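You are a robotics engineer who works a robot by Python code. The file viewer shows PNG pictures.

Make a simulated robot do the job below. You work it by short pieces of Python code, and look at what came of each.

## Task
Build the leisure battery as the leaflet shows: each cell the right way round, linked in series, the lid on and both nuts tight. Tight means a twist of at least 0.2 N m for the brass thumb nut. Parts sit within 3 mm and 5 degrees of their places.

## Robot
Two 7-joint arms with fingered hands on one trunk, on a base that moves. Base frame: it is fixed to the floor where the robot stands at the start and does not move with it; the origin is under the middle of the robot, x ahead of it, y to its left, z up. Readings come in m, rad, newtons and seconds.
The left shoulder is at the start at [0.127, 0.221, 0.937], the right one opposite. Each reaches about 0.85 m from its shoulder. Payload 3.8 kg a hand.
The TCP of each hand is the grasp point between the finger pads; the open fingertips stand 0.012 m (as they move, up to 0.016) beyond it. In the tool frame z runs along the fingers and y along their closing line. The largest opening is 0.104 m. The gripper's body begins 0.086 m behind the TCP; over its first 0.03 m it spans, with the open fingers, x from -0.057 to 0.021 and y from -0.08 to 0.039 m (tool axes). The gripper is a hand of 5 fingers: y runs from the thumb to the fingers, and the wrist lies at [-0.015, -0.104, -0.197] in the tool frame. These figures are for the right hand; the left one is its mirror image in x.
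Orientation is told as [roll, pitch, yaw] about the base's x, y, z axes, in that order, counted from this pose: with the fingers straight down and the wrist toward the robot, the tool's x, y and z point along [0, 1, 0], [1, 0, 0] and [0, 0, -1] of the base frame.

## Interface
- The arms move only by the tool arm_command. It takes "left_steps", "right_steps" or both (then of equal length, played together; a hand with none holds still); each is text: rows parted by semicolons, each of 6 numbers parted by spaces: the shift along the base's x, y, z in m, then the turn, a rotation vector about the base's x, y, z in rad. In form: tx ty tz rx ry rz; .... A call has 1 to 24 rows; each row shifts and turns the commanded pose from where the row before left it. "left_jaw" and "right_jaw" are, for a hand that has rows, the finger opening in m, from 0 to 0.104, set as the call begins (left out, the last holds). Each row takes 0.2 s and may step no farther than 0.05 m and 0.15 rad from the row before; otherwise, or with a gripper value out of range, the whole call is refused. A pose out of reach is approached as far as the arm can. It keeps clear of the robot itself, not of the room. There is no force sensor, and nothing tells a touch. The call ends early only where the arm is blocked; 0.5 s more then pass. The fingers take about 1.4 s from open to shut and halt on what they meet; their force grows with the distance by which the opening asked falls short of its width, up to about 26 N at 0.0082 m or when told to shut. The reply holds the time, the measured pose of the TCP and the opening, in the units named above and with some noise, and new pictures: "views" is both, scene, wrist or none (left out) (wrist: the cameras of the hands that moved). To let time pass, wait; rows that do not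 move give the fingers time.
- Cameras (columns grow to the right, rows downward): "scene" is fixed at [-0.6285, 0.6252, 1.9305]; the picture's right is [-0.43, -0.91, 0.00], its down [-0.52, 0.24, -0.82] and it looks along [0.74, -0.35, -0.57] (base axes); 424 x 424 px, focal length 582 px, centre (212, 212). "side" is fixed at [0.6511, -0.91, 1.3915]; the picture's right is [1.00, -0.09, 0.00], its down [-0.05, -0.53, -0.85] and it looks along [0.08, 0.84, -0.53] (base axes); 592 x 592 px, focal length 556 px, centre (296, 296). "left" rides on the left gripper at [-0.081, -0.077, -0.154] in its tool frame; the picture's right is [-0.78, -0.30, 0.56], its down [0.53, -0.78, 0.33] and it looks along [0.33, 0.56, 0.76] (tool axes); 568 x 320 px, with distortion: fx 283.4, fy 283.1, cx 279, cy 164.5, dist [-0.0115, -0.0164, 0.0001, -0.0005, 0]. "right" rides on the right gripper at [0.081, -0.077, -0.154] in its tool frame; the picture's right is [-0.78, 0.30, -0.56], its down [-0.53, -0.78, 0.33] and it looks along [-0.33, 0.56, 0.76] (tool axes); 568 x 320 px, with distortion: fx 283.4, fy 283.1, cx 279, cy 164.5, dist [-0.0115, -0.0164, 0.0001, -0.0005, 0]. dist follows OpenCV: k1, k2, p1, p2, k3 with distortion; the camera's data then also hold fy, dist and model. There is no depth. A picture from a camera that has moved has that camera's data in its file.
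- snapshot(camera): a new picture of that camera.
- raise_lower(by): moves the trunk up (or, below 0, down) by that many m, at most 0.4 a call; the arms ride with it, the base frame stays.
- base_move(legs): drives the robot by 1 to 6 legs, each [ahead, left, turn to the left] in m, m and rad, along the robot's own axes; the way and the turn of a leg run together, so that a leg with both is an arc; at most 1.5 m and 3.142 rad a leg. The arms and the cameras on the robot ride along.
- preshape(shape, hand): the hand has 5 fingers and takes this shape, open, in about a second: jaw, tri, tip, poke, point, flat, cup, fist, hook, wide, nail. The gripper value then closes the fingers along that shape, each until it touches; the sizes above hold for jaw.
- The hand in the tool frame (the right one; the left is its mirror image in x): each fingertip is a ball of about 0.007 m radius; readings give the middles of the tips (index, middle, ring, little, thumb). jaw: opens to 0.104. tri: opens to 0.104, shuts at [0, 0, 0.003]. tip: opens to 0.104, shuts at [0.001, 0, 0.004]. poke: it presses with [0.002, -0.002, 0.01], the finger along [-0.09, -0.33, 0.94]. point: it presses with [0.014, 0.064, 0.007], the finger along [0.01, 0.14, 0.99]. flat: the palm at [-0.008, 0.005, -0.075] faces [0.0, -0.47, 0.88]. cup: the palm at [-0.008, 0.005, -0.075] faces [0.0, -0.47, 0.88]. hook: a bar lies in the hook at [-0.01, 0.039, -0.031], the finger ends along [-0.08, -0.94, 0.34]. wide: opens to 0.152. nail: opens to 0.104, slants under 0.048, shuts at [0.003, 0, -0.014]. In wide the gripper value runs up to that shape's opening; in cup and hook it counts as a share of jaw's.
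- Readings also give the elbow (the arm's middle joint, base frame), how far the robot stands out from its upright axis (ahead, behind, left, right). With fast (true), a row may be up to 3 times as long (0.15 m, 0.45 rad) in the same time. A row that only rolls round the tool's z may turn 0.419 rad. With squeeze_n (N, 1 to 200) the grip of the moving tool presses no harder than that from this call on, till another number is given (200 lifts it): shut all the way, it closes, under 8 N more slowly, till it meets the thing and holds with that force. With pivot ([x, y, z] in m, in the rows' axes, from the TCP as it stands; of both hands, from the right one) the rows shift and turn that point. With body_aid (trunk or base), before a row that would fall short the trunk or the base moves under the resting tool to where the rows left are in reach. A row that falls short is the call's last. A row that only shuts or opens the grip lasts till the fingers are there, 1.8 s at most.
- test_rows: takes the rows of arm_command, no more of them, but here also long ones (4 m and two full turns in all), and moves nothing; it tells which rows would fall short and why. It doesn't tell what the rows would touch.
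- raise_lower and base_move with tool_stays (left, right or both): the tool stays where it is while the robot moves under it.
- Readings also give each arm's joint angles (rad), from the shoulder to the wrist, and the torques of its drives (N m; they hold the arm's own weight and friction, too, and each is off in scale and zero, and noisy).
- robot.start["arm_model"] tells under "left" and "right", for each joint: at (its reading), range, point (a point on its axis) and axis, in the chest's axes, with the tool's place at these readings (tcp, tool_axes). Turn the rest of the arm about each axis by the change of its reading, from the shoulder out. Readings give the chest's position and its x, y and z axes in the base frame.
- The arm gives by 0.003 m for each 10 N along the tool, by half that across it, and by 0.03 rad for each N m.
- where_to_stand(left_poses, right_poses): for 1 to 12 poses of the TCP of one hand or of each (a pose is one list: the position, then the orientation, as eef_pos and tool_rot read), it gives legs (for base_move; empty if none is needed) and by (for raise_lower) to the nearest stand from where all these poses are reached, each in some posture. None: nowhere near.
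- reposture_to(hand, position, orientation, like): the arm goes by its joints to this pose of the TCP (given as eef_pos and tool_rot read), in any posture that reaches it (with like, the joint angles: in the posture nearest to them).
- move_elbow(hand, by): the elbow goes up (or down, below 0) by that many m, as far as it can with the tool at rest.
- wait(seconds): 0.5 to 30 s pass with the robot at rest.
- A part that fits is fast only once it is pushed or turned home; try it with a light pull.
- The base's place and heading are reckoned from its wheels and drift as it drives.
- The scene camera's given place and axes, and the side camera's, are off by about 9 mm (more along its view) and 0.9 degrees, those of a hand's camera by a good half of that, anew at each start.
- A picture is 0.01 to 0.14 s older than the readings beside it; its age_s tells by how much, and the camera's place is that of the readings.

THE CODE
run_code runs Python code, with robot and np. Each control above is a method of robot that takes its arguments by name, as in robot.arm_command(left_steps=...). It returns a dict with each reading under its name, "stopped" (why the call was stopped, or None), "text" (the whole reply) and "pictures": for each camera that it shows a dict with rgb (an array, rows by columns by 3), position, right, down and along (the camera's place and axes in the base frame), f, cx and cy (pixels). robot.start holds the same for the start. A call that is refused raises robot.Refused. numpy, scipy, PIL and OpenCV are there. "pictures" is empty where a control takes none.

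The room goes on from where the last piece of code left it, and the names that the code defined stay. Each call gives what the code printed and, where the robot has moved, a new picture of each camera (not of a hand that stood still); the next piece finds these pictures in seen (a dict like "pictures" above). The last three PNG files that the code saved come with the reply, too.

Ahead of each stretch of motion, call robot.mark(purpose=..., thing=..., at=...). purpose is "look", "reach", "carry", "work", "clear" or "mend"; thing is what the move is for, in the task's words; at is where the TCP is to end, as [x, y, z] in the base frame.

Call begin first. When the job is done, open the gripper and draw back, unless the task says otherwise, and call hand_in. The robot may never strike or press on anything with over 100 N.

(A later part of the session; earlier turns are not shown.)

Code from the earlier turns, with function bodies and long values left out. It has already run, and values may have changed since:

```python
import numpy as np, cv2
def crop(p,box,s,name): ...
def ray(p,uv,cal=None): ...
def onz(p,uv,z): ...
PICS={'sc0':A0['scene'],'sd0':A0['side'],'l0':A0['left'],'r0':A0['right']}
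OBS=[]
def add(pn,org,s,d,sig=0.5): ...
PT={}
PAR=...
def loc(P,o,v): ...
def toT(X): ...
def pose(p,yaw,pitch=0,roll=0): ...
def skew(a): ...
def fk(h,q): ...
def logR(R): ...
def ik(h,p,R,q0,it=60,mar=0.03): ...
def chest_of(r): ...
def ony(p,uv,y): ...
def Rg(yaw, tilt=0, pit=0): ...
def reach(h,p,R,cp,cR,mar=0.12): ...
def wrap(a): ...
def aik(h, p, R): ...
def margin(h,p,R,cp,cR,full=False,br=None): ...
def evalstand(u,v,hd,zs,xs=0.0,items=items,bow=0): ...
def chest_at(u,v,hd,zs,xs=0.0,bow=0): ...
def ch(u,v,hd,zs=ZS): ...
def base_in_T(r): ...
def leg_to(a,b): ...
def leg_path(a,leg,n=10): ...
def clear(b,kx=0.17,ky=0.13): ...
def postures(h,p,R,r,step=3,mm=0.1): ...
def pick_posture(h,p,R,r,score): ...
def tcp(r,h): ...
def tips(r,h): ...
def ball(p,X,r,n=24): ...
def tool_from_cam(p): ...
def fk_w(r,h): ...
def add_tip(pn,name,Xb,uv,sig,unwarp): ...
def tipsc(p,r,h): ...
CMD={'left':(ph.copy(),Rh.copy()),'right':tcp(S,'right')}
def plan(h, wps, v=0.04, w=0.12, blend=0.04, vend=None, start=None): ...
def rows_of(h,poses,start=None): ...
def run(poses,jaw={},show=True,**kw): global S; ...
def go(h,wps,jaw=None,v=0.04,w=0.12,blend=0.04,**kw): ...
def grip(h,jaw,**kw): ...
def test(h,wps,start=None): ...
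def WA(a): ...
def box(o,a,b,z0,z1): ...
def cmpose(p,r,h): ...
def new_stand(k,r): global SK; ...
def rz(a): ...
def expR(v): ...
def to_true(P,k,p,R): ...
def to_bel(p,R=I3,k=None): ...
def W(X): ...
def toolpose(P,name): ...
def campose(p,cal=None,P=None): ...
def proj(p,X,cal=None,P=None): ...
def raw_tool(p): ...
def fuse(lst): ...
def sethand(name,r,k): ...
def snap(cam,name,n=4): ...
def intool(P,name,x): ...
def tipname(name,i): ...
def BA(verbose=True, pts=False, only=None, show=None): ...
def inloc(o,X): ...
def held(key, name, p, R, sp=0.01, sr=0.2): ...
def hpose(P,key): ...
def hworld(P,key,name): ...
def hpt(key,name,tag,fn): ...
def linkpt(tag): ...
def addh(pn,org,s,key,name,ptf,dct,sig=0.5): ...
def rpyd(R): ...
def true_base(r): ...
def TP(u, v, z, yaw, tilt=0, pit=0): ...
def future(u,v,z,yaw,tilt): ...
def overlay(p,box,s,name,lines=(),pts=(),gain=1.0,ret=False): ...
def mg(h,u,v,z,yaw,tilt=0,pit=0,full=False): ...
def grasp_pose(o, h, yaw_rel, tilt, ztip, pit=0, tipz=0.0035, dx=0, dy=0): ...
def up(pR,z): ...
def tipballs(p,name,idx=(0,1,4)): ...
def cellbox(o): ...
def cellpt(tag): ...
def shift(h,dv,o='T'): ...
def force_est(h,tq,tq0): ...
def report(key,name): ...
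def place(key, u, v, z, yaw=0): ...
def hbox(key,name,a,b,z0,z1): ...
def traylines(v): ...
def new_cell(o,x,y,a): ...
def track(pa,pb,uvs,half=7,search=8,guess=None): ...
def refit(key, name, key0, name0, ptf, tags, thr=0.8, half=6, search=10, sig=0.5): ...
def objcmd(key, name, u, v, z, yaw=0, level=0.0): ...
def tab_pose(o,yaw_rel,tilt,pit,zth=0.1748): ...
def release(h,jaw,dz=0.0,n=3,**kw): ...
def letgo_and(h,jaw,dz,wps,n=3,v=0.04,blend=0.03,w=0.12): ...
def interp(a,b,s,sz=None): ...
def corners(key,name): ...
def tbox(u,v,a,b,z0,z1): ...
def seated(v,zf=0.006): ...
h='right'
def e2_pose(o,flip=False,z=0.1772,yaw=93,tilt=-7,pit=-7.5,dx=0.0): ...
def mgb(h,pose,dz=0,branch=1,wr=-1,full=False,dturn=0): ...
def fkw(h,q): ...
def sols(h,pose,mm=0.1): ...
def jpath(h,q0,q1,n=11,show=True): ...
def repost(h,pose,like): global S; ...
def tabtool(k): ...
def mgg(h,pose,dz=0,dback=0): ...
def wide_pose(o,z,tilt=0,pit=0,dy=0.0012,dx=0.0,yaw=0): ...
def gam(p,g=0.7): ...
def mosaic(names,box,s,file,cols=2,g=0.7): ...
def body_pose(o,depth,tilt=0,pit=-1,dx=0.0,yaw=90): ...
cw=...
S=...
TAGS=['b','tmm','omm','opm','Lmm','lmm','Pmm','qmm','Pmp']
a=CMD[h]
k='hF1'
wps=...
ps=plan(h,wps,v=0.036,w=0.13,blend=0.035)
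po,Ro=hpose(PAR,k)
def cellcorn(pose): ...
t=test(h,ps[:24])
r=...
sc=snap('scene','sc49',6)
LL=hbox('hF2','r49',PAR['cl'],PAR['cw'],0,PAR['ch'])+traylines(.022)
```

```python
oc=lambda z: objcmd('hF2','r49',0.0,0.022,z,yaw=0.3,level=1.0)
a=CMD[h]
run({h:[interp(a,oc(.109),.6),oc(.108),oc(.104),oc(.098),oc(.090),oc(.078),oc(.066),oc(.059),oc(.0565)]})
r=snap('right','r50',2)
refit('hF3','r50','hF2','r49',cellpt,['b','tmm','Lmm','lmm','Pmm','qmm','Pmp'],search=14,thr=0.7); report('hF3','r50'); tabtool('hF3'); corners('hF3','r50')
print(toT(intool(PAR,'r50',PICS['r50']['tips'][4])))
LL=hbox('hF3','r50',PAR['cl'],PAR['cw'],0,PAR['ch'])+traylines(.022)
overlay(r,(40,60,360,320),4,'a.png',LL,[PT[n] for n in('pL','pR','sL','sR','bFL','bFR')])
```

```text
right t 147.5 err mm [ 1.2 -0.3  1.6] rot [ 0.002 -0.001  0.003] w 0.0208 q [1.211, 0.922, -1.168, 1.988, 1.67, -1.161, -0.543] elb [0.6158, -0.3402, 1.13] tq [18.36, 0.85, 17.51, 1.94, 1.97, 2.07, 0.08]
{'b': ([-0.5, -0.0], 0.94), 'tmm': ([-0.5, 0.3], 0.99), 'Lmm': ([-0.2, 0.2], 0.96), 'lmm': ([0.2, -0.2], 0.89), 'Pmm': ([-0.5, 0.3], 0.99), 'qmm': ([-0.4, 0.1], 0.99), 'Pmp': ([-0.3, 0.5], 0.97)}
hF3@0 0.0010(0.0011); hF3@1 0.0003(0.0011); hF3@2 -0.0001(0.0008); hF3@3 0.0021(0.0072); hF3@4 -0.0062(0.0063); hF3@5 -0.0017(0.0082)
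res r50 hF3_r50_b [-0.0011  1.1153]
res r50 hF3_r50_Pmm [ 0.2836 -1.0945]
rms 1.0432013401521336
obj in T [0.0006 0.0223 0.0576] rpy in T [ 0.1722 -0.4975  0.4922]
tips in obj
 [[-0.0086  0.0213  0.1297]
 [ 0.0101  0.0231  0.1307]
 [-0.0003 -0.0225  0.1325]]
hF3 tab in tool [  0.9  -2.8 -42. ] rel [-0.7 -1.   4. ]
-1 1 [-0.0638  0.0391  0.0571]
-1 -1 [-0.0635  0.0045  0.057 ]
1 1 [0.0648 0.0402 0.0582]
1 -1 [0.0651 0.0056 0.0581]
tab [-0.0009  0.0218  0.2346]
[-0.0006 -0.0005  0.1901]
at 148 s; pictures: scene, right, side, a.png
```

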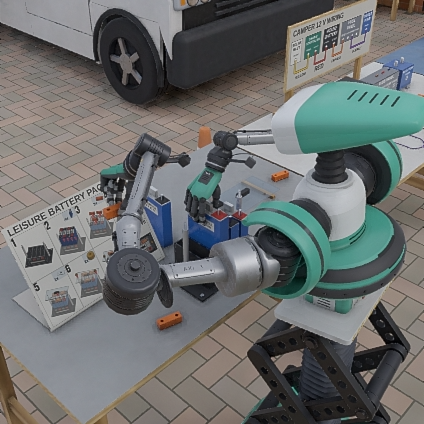

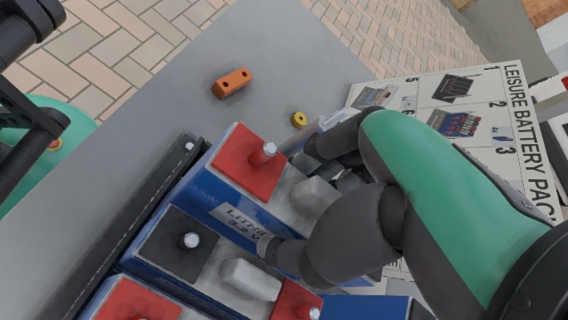

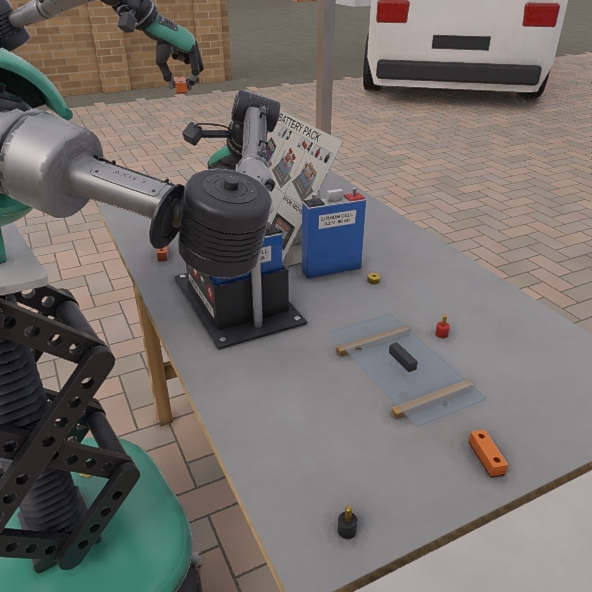

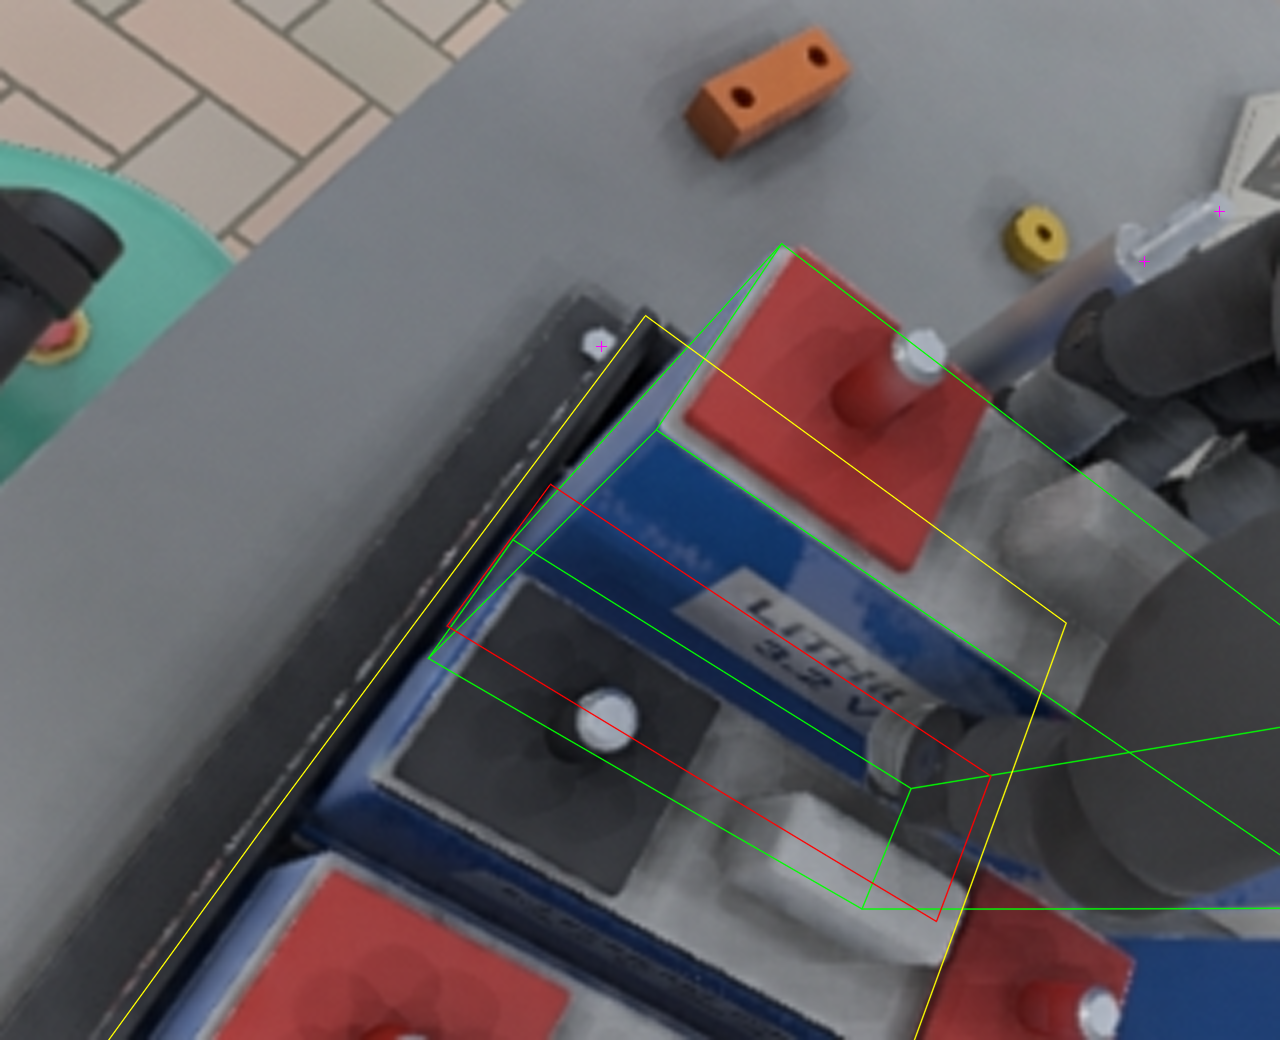

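```python
a=CMD[h]; c=up(a,-.005)
robot.mark(purpose='carry',thing='cell for slot 2: let it slide down into its slot',at=[float(x) for x in c[0]])
run({h:[c,c,c,c]},{h:0.0},squeeze_n=14)
r=snap('right','r51',2); print(S['right_fingertips'])
refit('hF4','r51','hF3','r50',cellpt,['b','tmm','Lmm','lmm','Pmm','qmm','Pmp'],search=16,thr=0.7); report('hF4','r51'); tabtool('hF4')
crop(r,(40,60,360,320),4,'a.png')
```

```text
right t 149.0 err mm [-0.4 -0.2  5.4] rot [ 0.002 -0.001  0.002] w 0.0164 q [1.222, 0.925, -1.18, 1.99, 1.674, -1.154, -0.538] elb [0.6142, -0.3444, 1.1341] tq [13.32, 0.35, 10.33, 1.34, 1.05, 1.32, 0.0]
[[0.0061, 0.0105, 0.0032], [-0.0114, 0.0107, 0.0021], [-0.0281, 0.0159, -0.0017], [-0.0424, 0.017, -0.0118], [0.0018, -0.0121, 0.0009]]
{'b': ([-4.8, -7.5], 0.56), 'tmm': ([6.6, 1.2], 0.63), 'Lmm': ([-1.1, -9.9], 0.77), 'lmm': ([16.0, 6.8], 0.52), 'Pmm': ([-13.2, 6.8], 0.65), 'qmm': ([4.7, -8.5], 0.68), 'Pmp': ([-16.0, -1.4], 0.41)}
hF4@0 -0.0005(0.0093); hF4@1 0.0007(0.0094); hF4@2 0.0002(0.0098); hF4@3 -0.0267(0.0785); hF4@4 -0.0175(0.0639); hF4@5 -0.0099(0.1598)
rms 0.0017782488925752458
obj in T [-0.0013  0.0228  0.0573] rpy in T [-1.3453 -1.4707 -0.2297]
tips in obj
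 [[-0.0042  0.008   0.1319]
 [ 0.0133  0.0096  0.1324]
 [ 0.002  -0.0142  0.1337]]
hF4 tab in tool [  4.1   2.9 -42.1] rel [ 0.8 -2.   4.6]
at 149 s; pictures: scene, right, side, a.png
```

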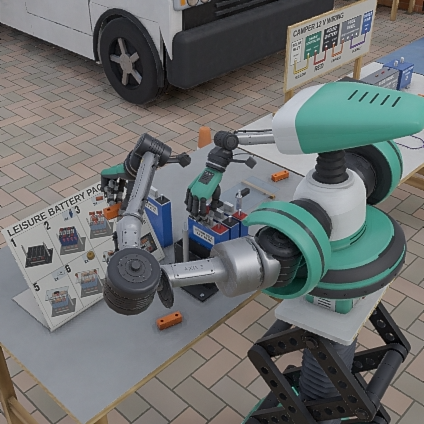

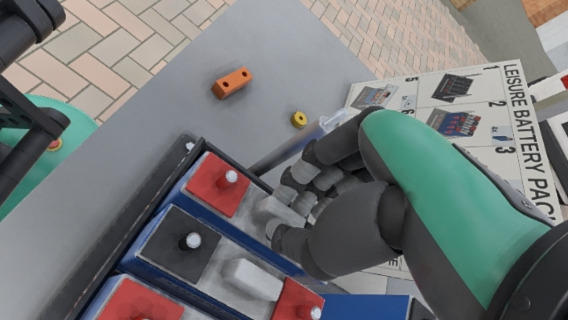

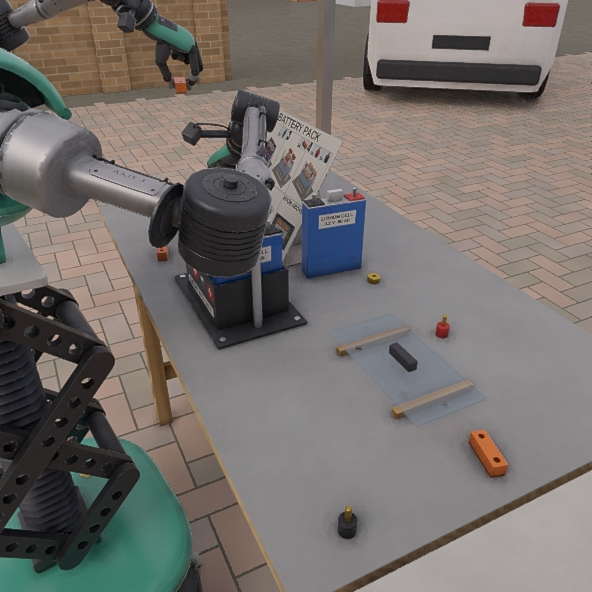

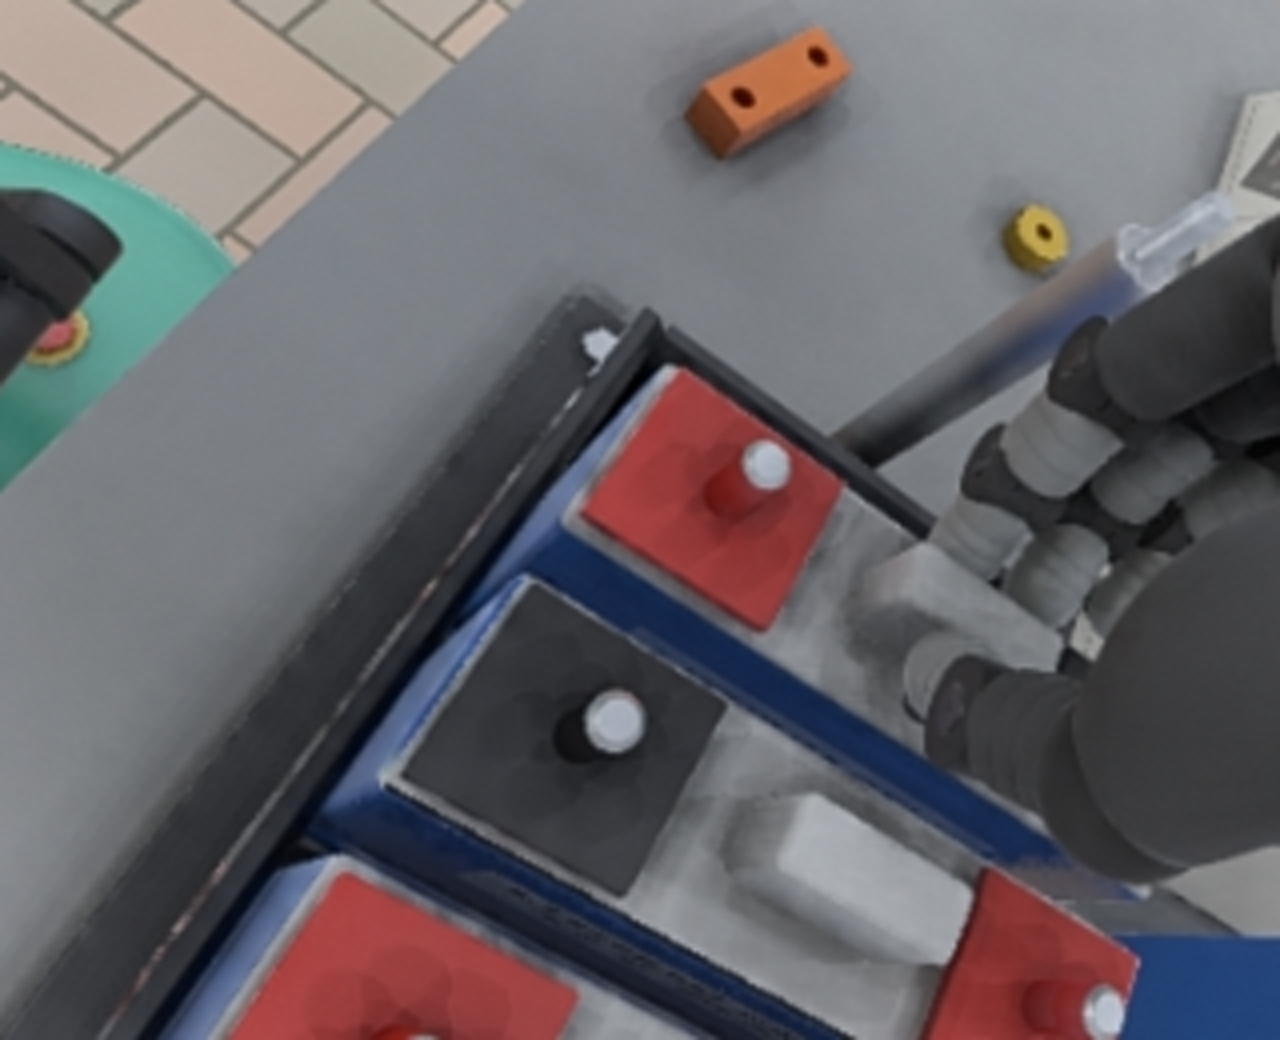

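```python
r=PICS['r37']; sd=PICS['sd37']
crop(r,(120,0,420,240),4,'a.png'); crop(PICS['sd45'],(200,90,380,300),5,'b.png')
L=[];P_=[]
for v in(.022,-.022,-.066):
    a,b=seated(v,0.008); L+=a; P_+=b
overlay(PICS['r51'],(100,120,340,320),5,'c.png',L,P_+[PT['pL'],PT['bFL']])
```

```text
at 149 s; pictures: a.png, b.png, c.png
```

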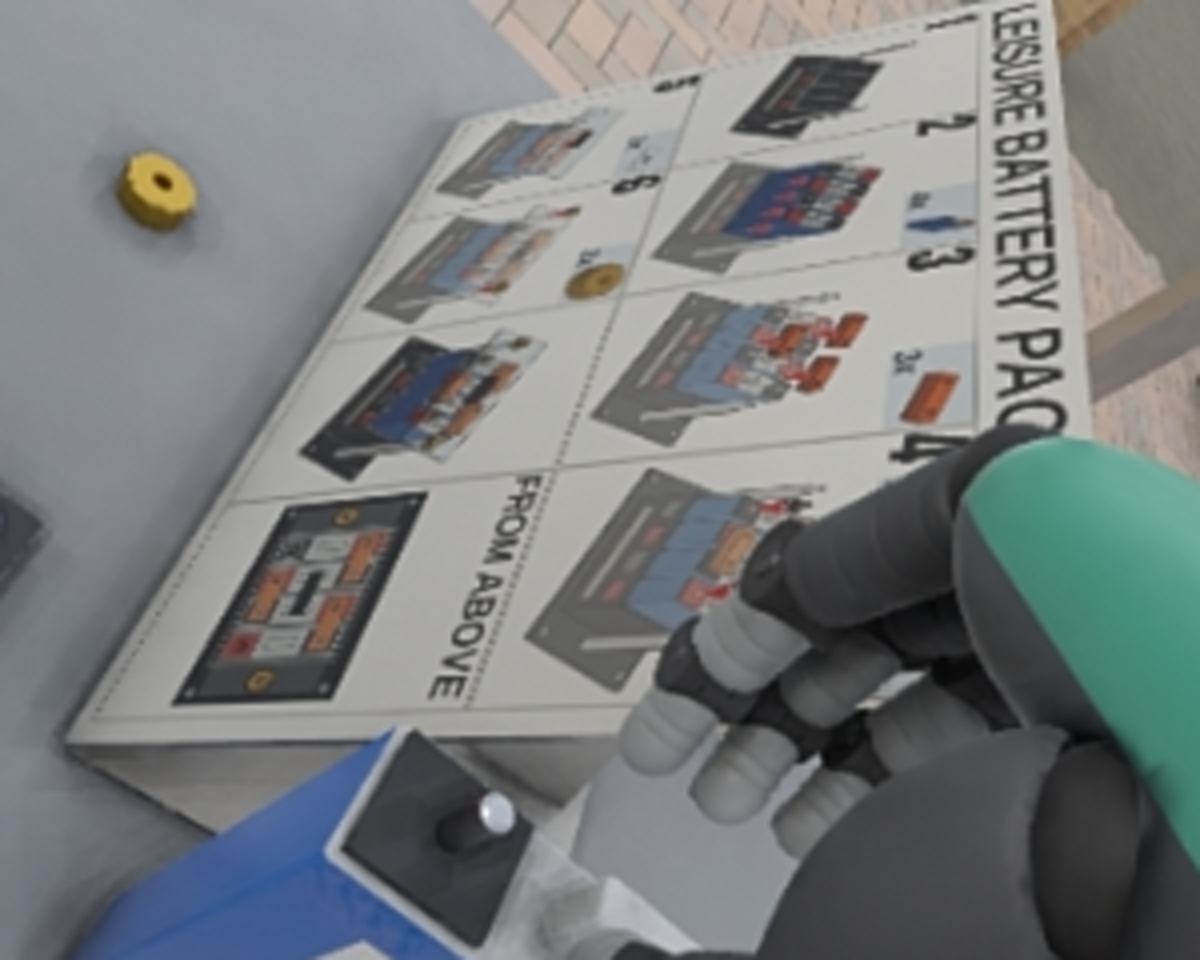

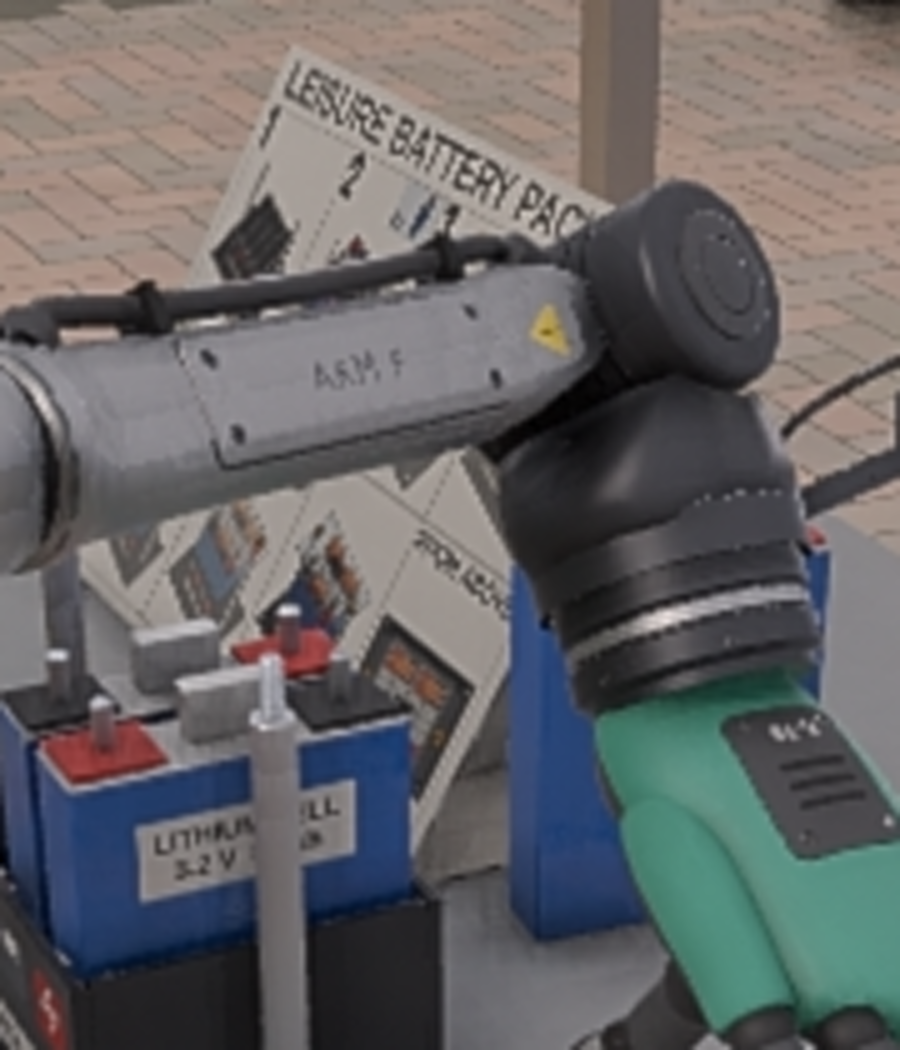

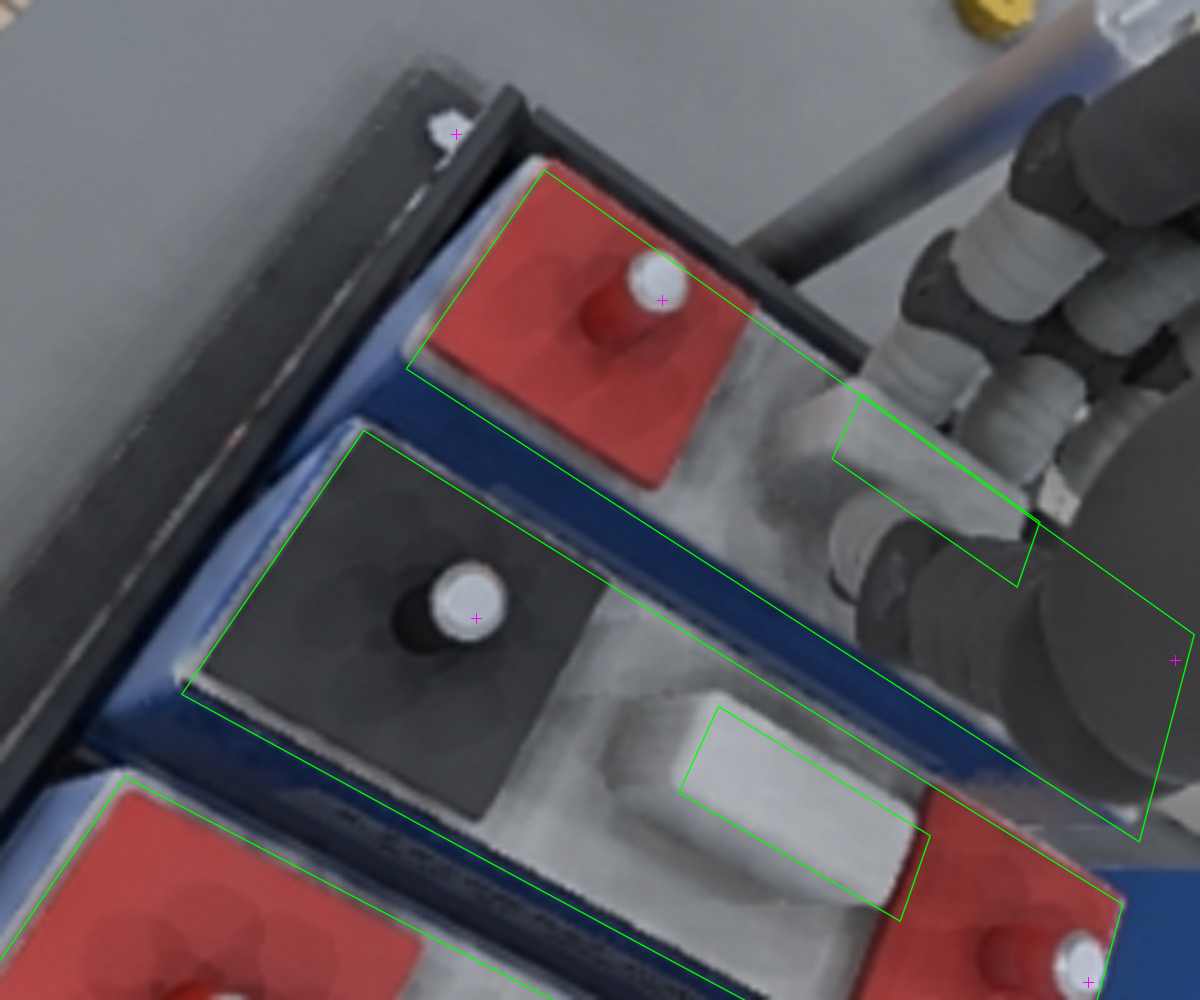

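```python
print(toT(onz(PICS['r37'],(136,185.5),PAR['zt']+0.003)))
t_,d1=ray(PICS['r37'],(136,185.5)); _,d2=ray(PICS['r37'],(120+615/4,735/4)); n_=np.cross(d1,d2)
ts,ds=ray(PICS['sd38'],(341.5,140)); X=ts+ds*((t_-ts)@n_)/(ds@n_); print('top right corner',toT(X))
gA=body_pose('A',0.025,tilt=0,pit=-3,dx=-0.002)
a=CMD[h]
wps=[up(a,.04),up(gA,.078),gA]
wps[1]=(wps[1][0]+rz(PAR['T_a'])@[-0.02,-0.003,0],wps[1][1])
t=test(h,wps)
if 'every row' in t:
    robot.mark(purpose='reach',thing='cell for slot 1 (its body)',at=[float(x) for x in gA[0]])
    go(h,wps,jaw=0.048,v=0.04,blend=0.022,squeeze_n=200)
    r=snap('right','r52',2); sd=snap('side','sd52'); print(S['right_width'],S['right_fingertips'])
    L=box('A',PAR['cl'],PAR['cw'],0,PAR['ch'])+box('A',PAR['tl'],PAR['tw'],PAR['ch'],PAR['th'])
    overlay(r,(100,60,420,320),4,'a.png',L+tipballs(r,'r52',range(5)),[PT['Ar'],PT['Ab']])
    print(np.round([inloc('A',intool(PAR,'r52',t)) for t in PICS['r52']['tips']],4))
```

```text
[0.1325 0.0801 0.003 ]
top right corner [0.2754 0.0744 0.2698]
every row is in reach
right fingertips at the last pose, as now bent (base frame): [[0.806, 0.16, 0.92], [0.822, 0.164, 0.921], [0.837, 0.173, 0.924], [0.851, 0.178, 0.936], [0.817, 0.139, 0.921]]
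right t 152.2 err mm [ 0.3 -0.4 -0.3] rot [-0.003 -0.001 -0.003] w 0.0473 q [1.333, 0.375, -1.126, 0.752, 1.751, -1.213, -1.119] elb [0.6224, -0.1818, 1.1291] tq [19.56, 0.02, 7.68, 1.87, 1.17, 0.32, -0.07]
0.0473 [[0.0061, 0.0311, 0.0044], [-0.0108, 0.0314, 0.0033], [-0.0272, 0.0311, 0.0006], [-0.0417, 0.0337, -0.0115], [-0.0001, -0.0325, 0.0031]]
[[-0.0076  0.0314  0.1395]
 [ 0.0093  0.0316  0.1406]
 [ 0.0257  0.0311  0.1433]
 [ 0.0402  0.0331  0.1555]
 [-0.0016 -0.0322  0.1376]]
at 152 s; pictures: scene, right, side, a.png
```

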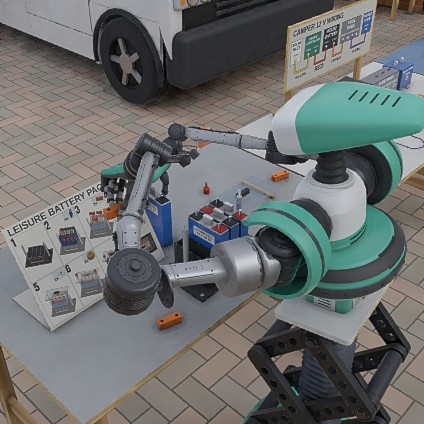

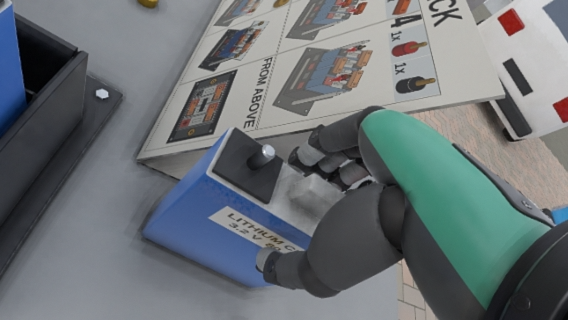

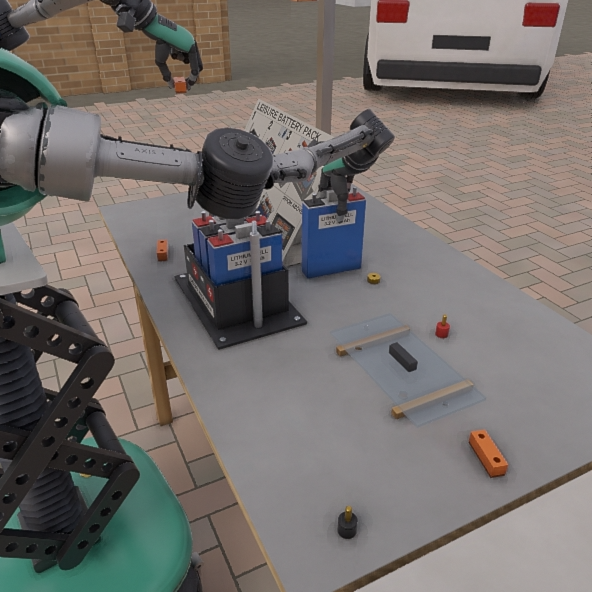

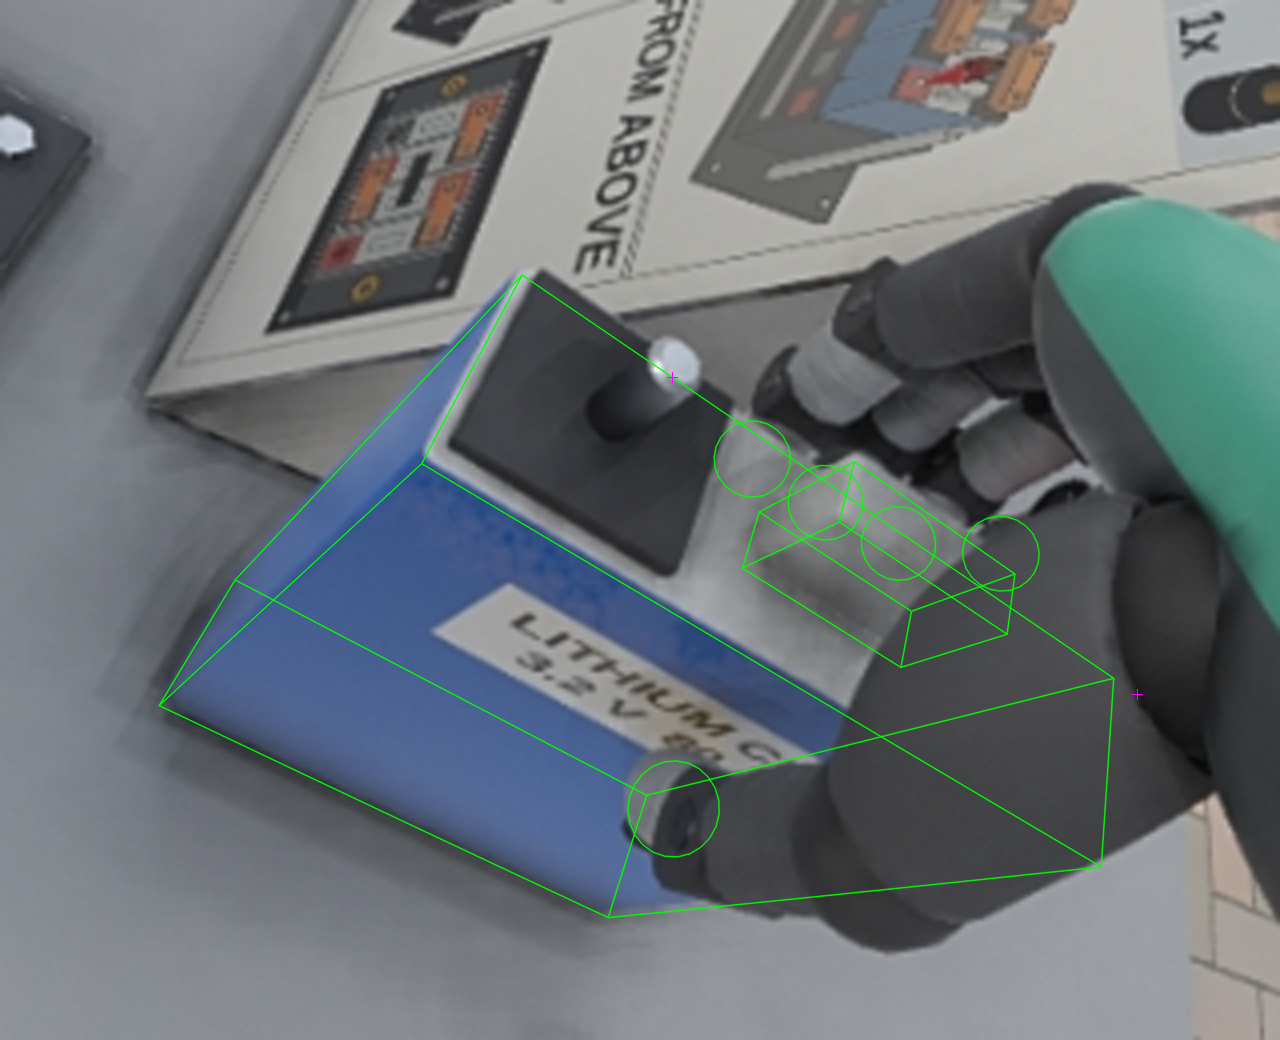

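```python
run({h:[CMD[h]]*6},{h:0.0})
r=snap('right','r53',2); print(S['right_width'],S['right_fingertips'])
crop(r,(130,100,350,300),6,'b.png')
held('hA','r53',loc(PAR,'A',[0,0,0]),rz(PAR['A_a']))
k='hA'
wps=[place(k,.229,.021,.04,-6),place(k,.195,.027,.125,-8),place(k,.142,.054,.14,-10),place(k,.09,.069,.13,-3),place(k,0,.068,.114,0)]
ps=plan(h,wps,v=0.026,w=0.12,blend=0.02); print(len(ps))
po,Ro=hpose(PAR,k)
def edgepts(pose):
    p=pose[0]+pose[1]@po-[PAR['S2_x'],PAR['S2_y'],0]; R=pose[1]@Ro
    return np.array([toT(p+R@[sx*PAR['cl'],sy*PAR['cw'],z]) for sx in np.linspace(-1,1,14) for sy in(-1,1) for z in np.linspace(0,.163,6)])
def dbox(P,lo,hi): return np.linalg.norm(np.maximum(0,np.maximum(np.array(lo)-P,P-np.array(hi))),axis=1).min()
LF=np.array([[0.1325+0.143*s,0.080-0.006*s,0.267*s] for s in np.linspace(0,1,60)])
def dleaf(P):
    dn=(0.1325+0.536*P[:,2]-P[:,0])*0.881; dv=0.080-0.022*P[:,2]-P[:,1]
    return np.where(P[:,2]>0.27,1,np.where((dn>0)&(dv>0),np.hypot(dn,dv),np.maximum(dn,dv))).min()
for p in ps:
    P=edgepts(p); print('D %.3f tray %.3f leaf %.3f'%(dbox(P,[-.065,-.09,0],[.065,.041,.172]),dbox(P,[-.072,-.092,0],[.072,.092,.1]),dleaf(P)))
t=test(h,ps)
```

```text
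right t 154.4 err mm [-0.1  0.5  1.8] rot [-0.003 -0.002  0.006] w 0.0259 q [1.335, 0.372, -1.126, 0.747, 1.751, -1.218, -1.124] elb [0.622, -0.1838, 1.1297] tq [18.47, 0.65, 6.81, 1.42, 0.66, 0.25, 0.07]
0.0259 [[0.006, 0.0207, 0.0038], [-0.011, 0.0212, 0.0037], [-0.0279, 0.0206, -0.0002], [-0.0429, 0.0221, -0.0121], [0.0004, -0.0241, 0.003]]
16
D 0.102 tray 0.095 leaf 0.032
D 0.100 tray 0.093 leaf 0.033
D 0.095 tray 0.088 leaf 0.033
D 0.087 tray 0.080 leaf 0.032
D 0.078 tray 0.071 leaf 0.032
D 0.068 tray 0.063 leaf 0.032
D 0.053 tray 0.054 leaf 0.029
D 0.032 tray 0.042 leaf 0.022
D 0.012 tray 0.038 leaf 0.016
D 0.010 tray 0.036 leaf 0.019
D 0.011 tray 0.031 leaf 0.037
D 0.011 tray 0.027 leaf 0.056
D 0.010 tray 0.023 leaf 0.076
D 0.010 tray 0.018 leaf 0.095
D 0.010 tray 0.016 leaf 0.108
D 0.010 tray 0.014 leaf 0.114
every row is in reach
right fingertips at the last pose, as now bent (base frame): [[0.568, 0.125, 1.035], [0.584, 0.131, 1.035], [0.599, 0.137, 1.039], [0.613, 0.143, 1.051], [0.59, 0.085, 1.034]]
at 154 s; pictures: scene, right, side, b.png
```

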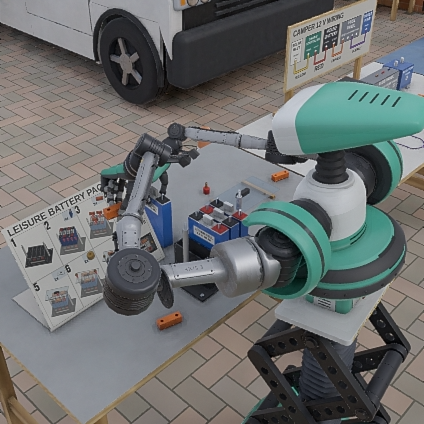

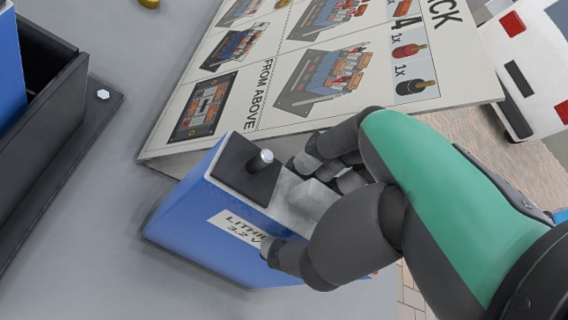

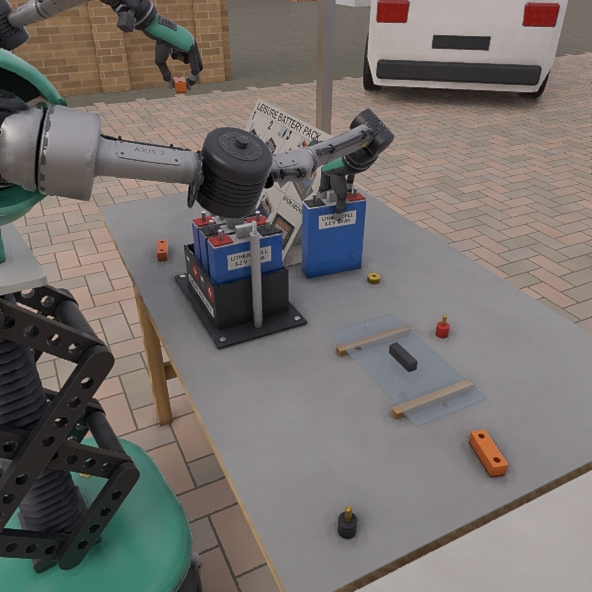

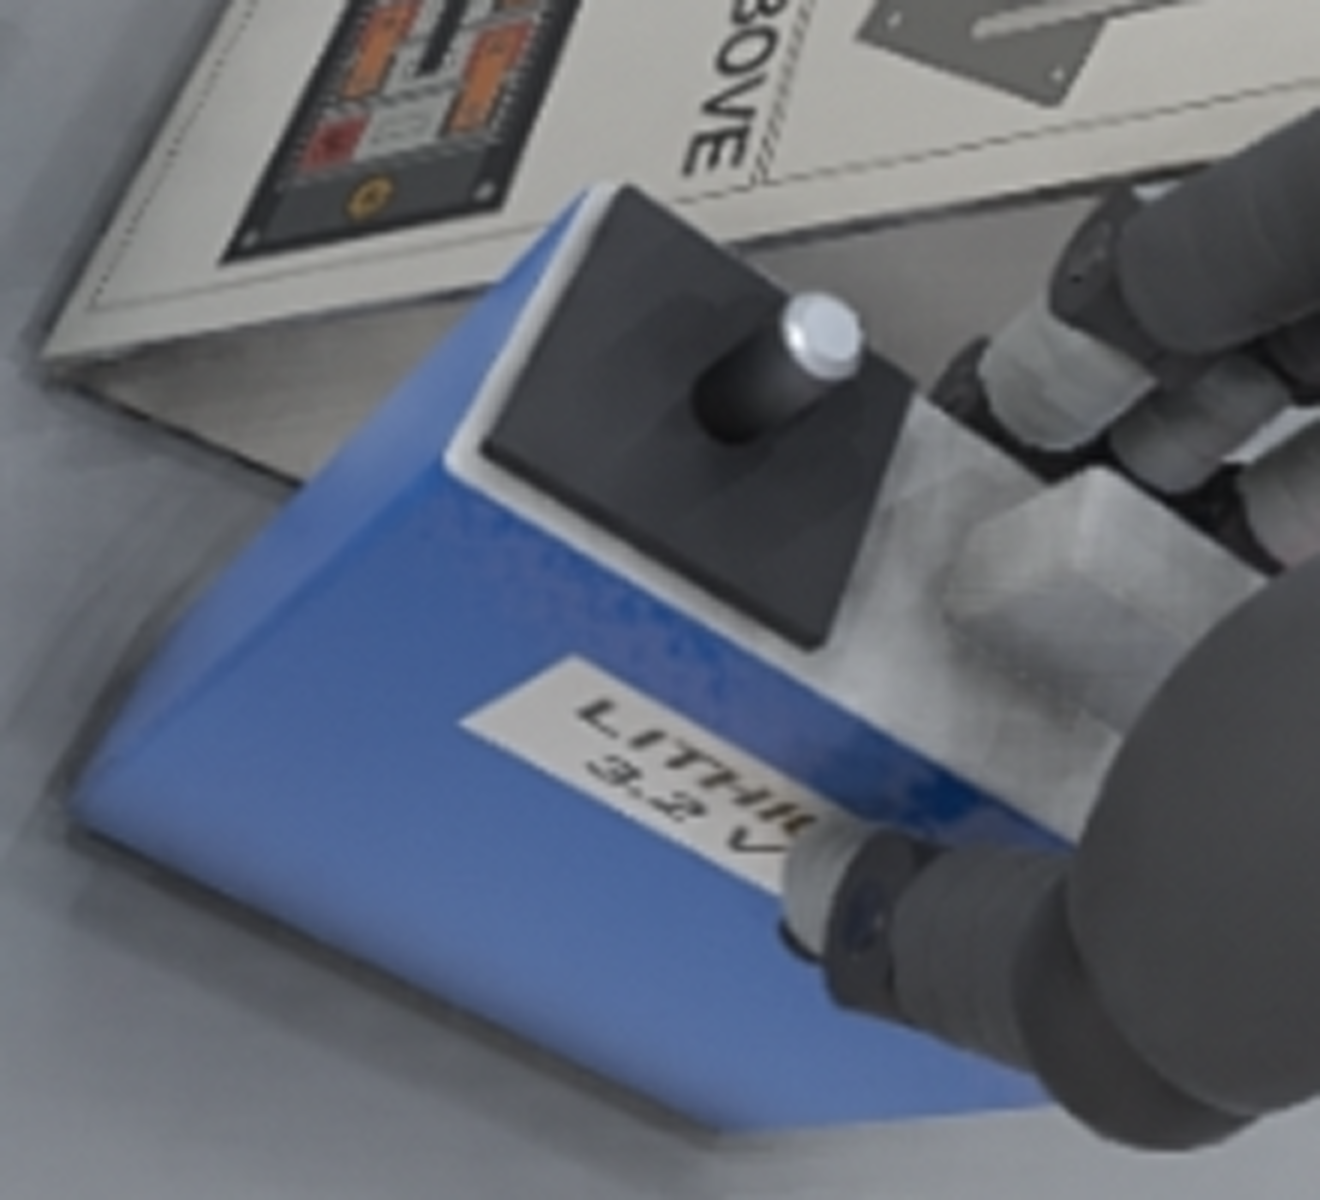

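```python
addh('r53',(130,100),6,'hA','r53',cellpt,{'b':(823,334),'tmp':(598,180),'tmm':(441,464),'omm':(64,808),'opm':(722,1131),'Lmm':(574,654),'lmm':(457,724),'Pmm':(481,447),'qmm':(818,650),'qmp':(919,384),'Pmp':(627,181)})
BA(only=['r53'],show=['hA@']); report('hA','r53'); tabtool('hA')
robot.mark(purpose='carry',thing='cell for slot 1',at=[float(x) for x in place('hA',0,.066,.05,0)[0]])
a=CMD[h]
run({h:[up(a,z) for z in(.003,.008,.016,.025,.031)]})
r=snap('right','r54',2)
refit('hA1','r54','hA','r53',cellpt,TAGS,search=14); report('hA1','r54'); tabtool('hA1'); print(S['right_fingertips'])
```

```text
hA@0 -0.0008(0.0004); hA@1 0.0011(0.0004); hA@2 0.0019(0.0006); hA@3 0.0184(0.0028); hA@4 -0.0003(0.0026); hA@5 -0.0013(0.0041)
res r53 hA_r53_opm [1.628  0.1546]
res r53 hA_r53_Pmm [ 0.9324 -1.0832]
rms 1.3004053241763125
obj in T [0.2326 0.0233 0.0019] rpy in T [ 1.0522 -0.0143 -5.9842]
tips in obj
 [[-0.0073  0.0226  0.1384]
 [ 0.0097  0.0232  0.1385]
 [-0.0015 -0.0222  0.1378]]
hA tab in tool [ -1.2  -0.8 -35.5] rel [1.7 0.  0.4]
right t 156.7 err mm [0.4 0.8 1.2] rot [-0.002  0.003 -0.003] w 0.0232 q [1.368, 0.401, -1.11, 0.815, 1.737, -1.255, -1.054] elb [0.6269, -0.188, 1.1398] tq [29.33, -0.6, 14.61, 3.91, 3.4, 1.18, 0.09]
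{'b': ([-1.6, -2.0], 0.91), 'tmm': ([-1.3, -4.2], 0.97), 'omm': ([0.0, -2.9], 0.73), 'opm': ([-13.0, -1.7], 0.84), 'Lmm': ([-2.4, -2.9], 0.99), 'lmm': ([-1.7, -2.9], 0.99), 'Pmm': ([-1.3, -4.2], 0.99), 'qmm': ([-3.0, -2.2], 0.98), 'Pmp': ([0.2, -1.2], 0.74)}
hA1@0 -0.0121(0.0009); hA1@1 -0.0030(0.0008); hA1@2 -0.0047(0.0011); hA1@3 -0.0292(0.0076); hA1@4 0.0644(0.0044); hA1@5 0.0041(0.0104)
res r54 hA1_r54_Lmm [-3.0609 -0.0011]
res r54 hA1_r54_lmm [-5.7583 -0.6487]
res r54 hA1_r54_Pmm [ 1.2651 -0.4173]
rms 3.7269021748840787
obj in T [0.2196 0.0219 0.028 ] rpy in T [-0.535   3.8937 -6.0814]
tips in obj
 [[-0.0049  0.0213  0.1424]
 [ 0.0126  0.0219  0.145 ]
 [ 0.001  -0.0234  0.1418]]
hA1 tab in tool [ -0.5   1.3 -30.3] rel [3.4 3.7 0.2]
[[0.0066, 0.0206, 0.0051], [-0.011, 0.0212, 0.0037], [-0.027, 0.0205, -0.0001], [-0.0421, 0.0203, -0.0126], [0.0008, -0.0241, 0.0035]]
at 157 s; pictures: scene, right, side
```

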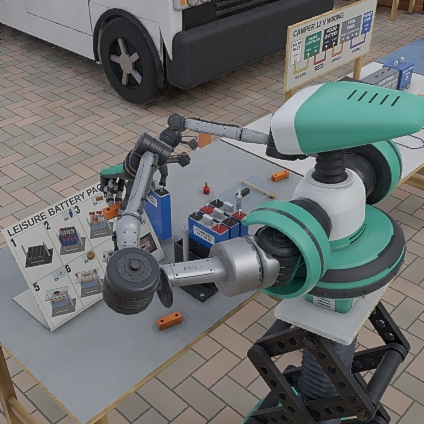

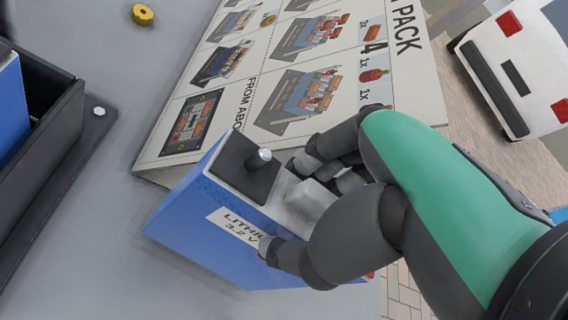

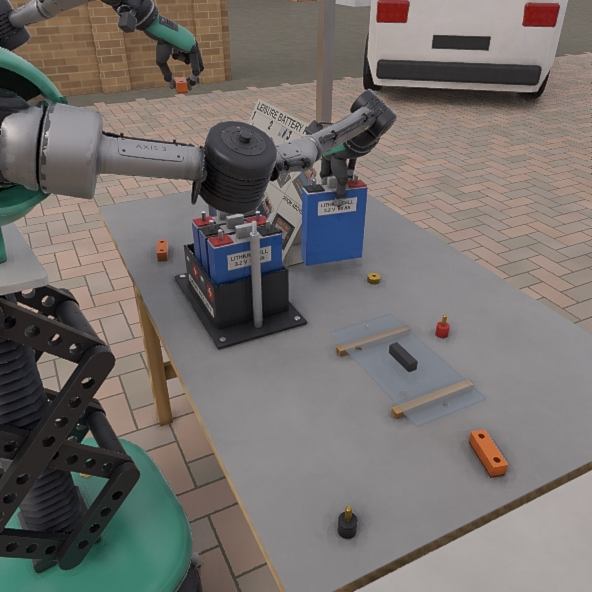

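```python
OBS[:]=[o for o in OBS if o[0]!='r54']
for kk in [kk for kk in PAR if kk.startswith('r54#')]: PAR[kk]=0.
TG2=['b','tmm','omm','Lmm','lmm','Pmm','qmm','Pmp']
refit('hA1b','r54','hA','r53',cellpt,TG2,search=8,thr=0.7); report('hA1b','r54'); tabtool('hA1b')
k='hA1b'; po,Ro=hpose(PAR,k)
if (po+Ro@[0,0,.177])[2]<-0.033:
    wps=[place(k,.226,.021,.06,-7),place(k,.195,.027,.125,-8),place(k,.142,.054,.14,-10),place(k,.09,.069,.13,-2),place(k,0,.067,.114,1)]
    ps=plan(h,wps,v=0.03,w=0.12,blend=0.02); print(len(ps))
    run({h:ps})
    r=snap('right','r55',2); sc=snap('scene','sc55',4)
    refit('hA2','r55','hA1b','r54',cellpt,['b','tmm','Lmm','lmm','Pmm','qmm','Pmp'],search=8,thr=0.7); report('hA2','r55'); tabtool('hA2'); corners('hA2','r55')
    LL=hbox('hA2','r55',PAR['cl'],PAR['cw'],0,PAR['ch'])+traylines(.066)
    overlay(r,(80,80,360,320),4.5,'a.png',LL,[PT[n] for n in('pL','pR','sL','sR','bFL','bFR')],gain=1.3)
    overlay(sc,(160,175,260,295),9,'b.png',LL,[PT[n] for n in('pL','pR','sL','sR','bFL','bFR')],gain=1.5)
```

```text
{'b': ([-1.6, -2.0], 0.91), 'tmm': ([-1.3, -4.2], 0.97), 'omm': ([0.0, -2.9], 0.73), 'Lmm': ([-2.4, -2.9], 0.99), 'lmm': ([-1.7, -2.9], 0.99), 'Pmm': ([-1.3, -4.2], 0.99), 'qmm': ([-3.0, -2.2], 0.98), 'Pmp': ([0.2, -1.2], 0.74)}
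hA1b@0 0.0000(0.0005); hA1b@1 -0.0001(0.0006); hA1b@2 -0.0012(0.0009); hA1b@3 0.0019(0.0034); hA1b@4 -0.0047(0.0029); hA1b@5 -0.0436(0.0079)
res r54 hA1b_r54_Pmm [ 0.733  -0.9897]
rms 1.0259423766791198
obj in T [0.232  0.0233 0.0315] rpy in T [ 1.2317 -0.0121 -8.8393]
tips in obj
 [[-0.0083  0.0225  0.1383]
 [ 0.0093  0.0239  0.1396]
 [-0.0003 -0.0219  0.1386]]
hA1b tab in tool [ -0.4  -1.2 -34.3] rel [ 1.6 -0.3  2.9]
13
right t 160.5 err mm [-0.4  0.7 -0.8] rot [-0.001  0.004  0.   ] w 0.0228 q [1.337, 0.794, -1.138, 1.95, 1.7, -1.216, -0.405] elb [0.6295, -0.3031, 1.1488] tq [19.68, -0.15, 17.87, 0.84, 1.74, 2.47, 0.06]
{'b': ([-0.1, 3.1], 0.92), 'tmm': ([0.1, 3.8], 0.99), 'Lmm': ([0.7, 2.7], 0.98), 'lmm': ([1.1, 2.4], 0.87), 'Pmm': ([-0.0, 3.7], 0.99), 'qmm': ([0.7, 2.5], 0.99), 'Pmp': ([-0.8, 2.9], 0.78)}
hA2@0 0.0028(0.0011); hA2@1 0.0008(0.0011); hA2@2 -0.0002(0.0009); hA2@3 0.0074(0.0072); hA2@4 -0.0118(0.0066); hA2@5 0.0136(0.0086)
res r55 hA2_r55_Pmm [ 0.6294 -0.9366]
rms 1.0120323819925494
obj in T [0.0022 0.0685 0.1134] rpy in T [ 0.3949 -0.4986  1.7708]
tips in obj
 [[-0.0086  0.0223  0.1379]
 [ 0.0084  0.024   0.1395]
 [-0.0003 -0.022   0.1397]]
hA2 tab in tool [ -1.1  -1.7 -34.1] rel [ 1.2 -1.   2.1]
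-1 1 [-0.0626  0.0839  0.1129]
-1 -1 [-0.0615  0.0492  0.1127]
1 1 [0.0659 0.0878 0.114 ]
1 -1 [0.0669 0.0532 0.1138]
tab [0.0007 0.0673 0.2903]
at 160 s; pictures: scene, right, side, a.png, b.png
```

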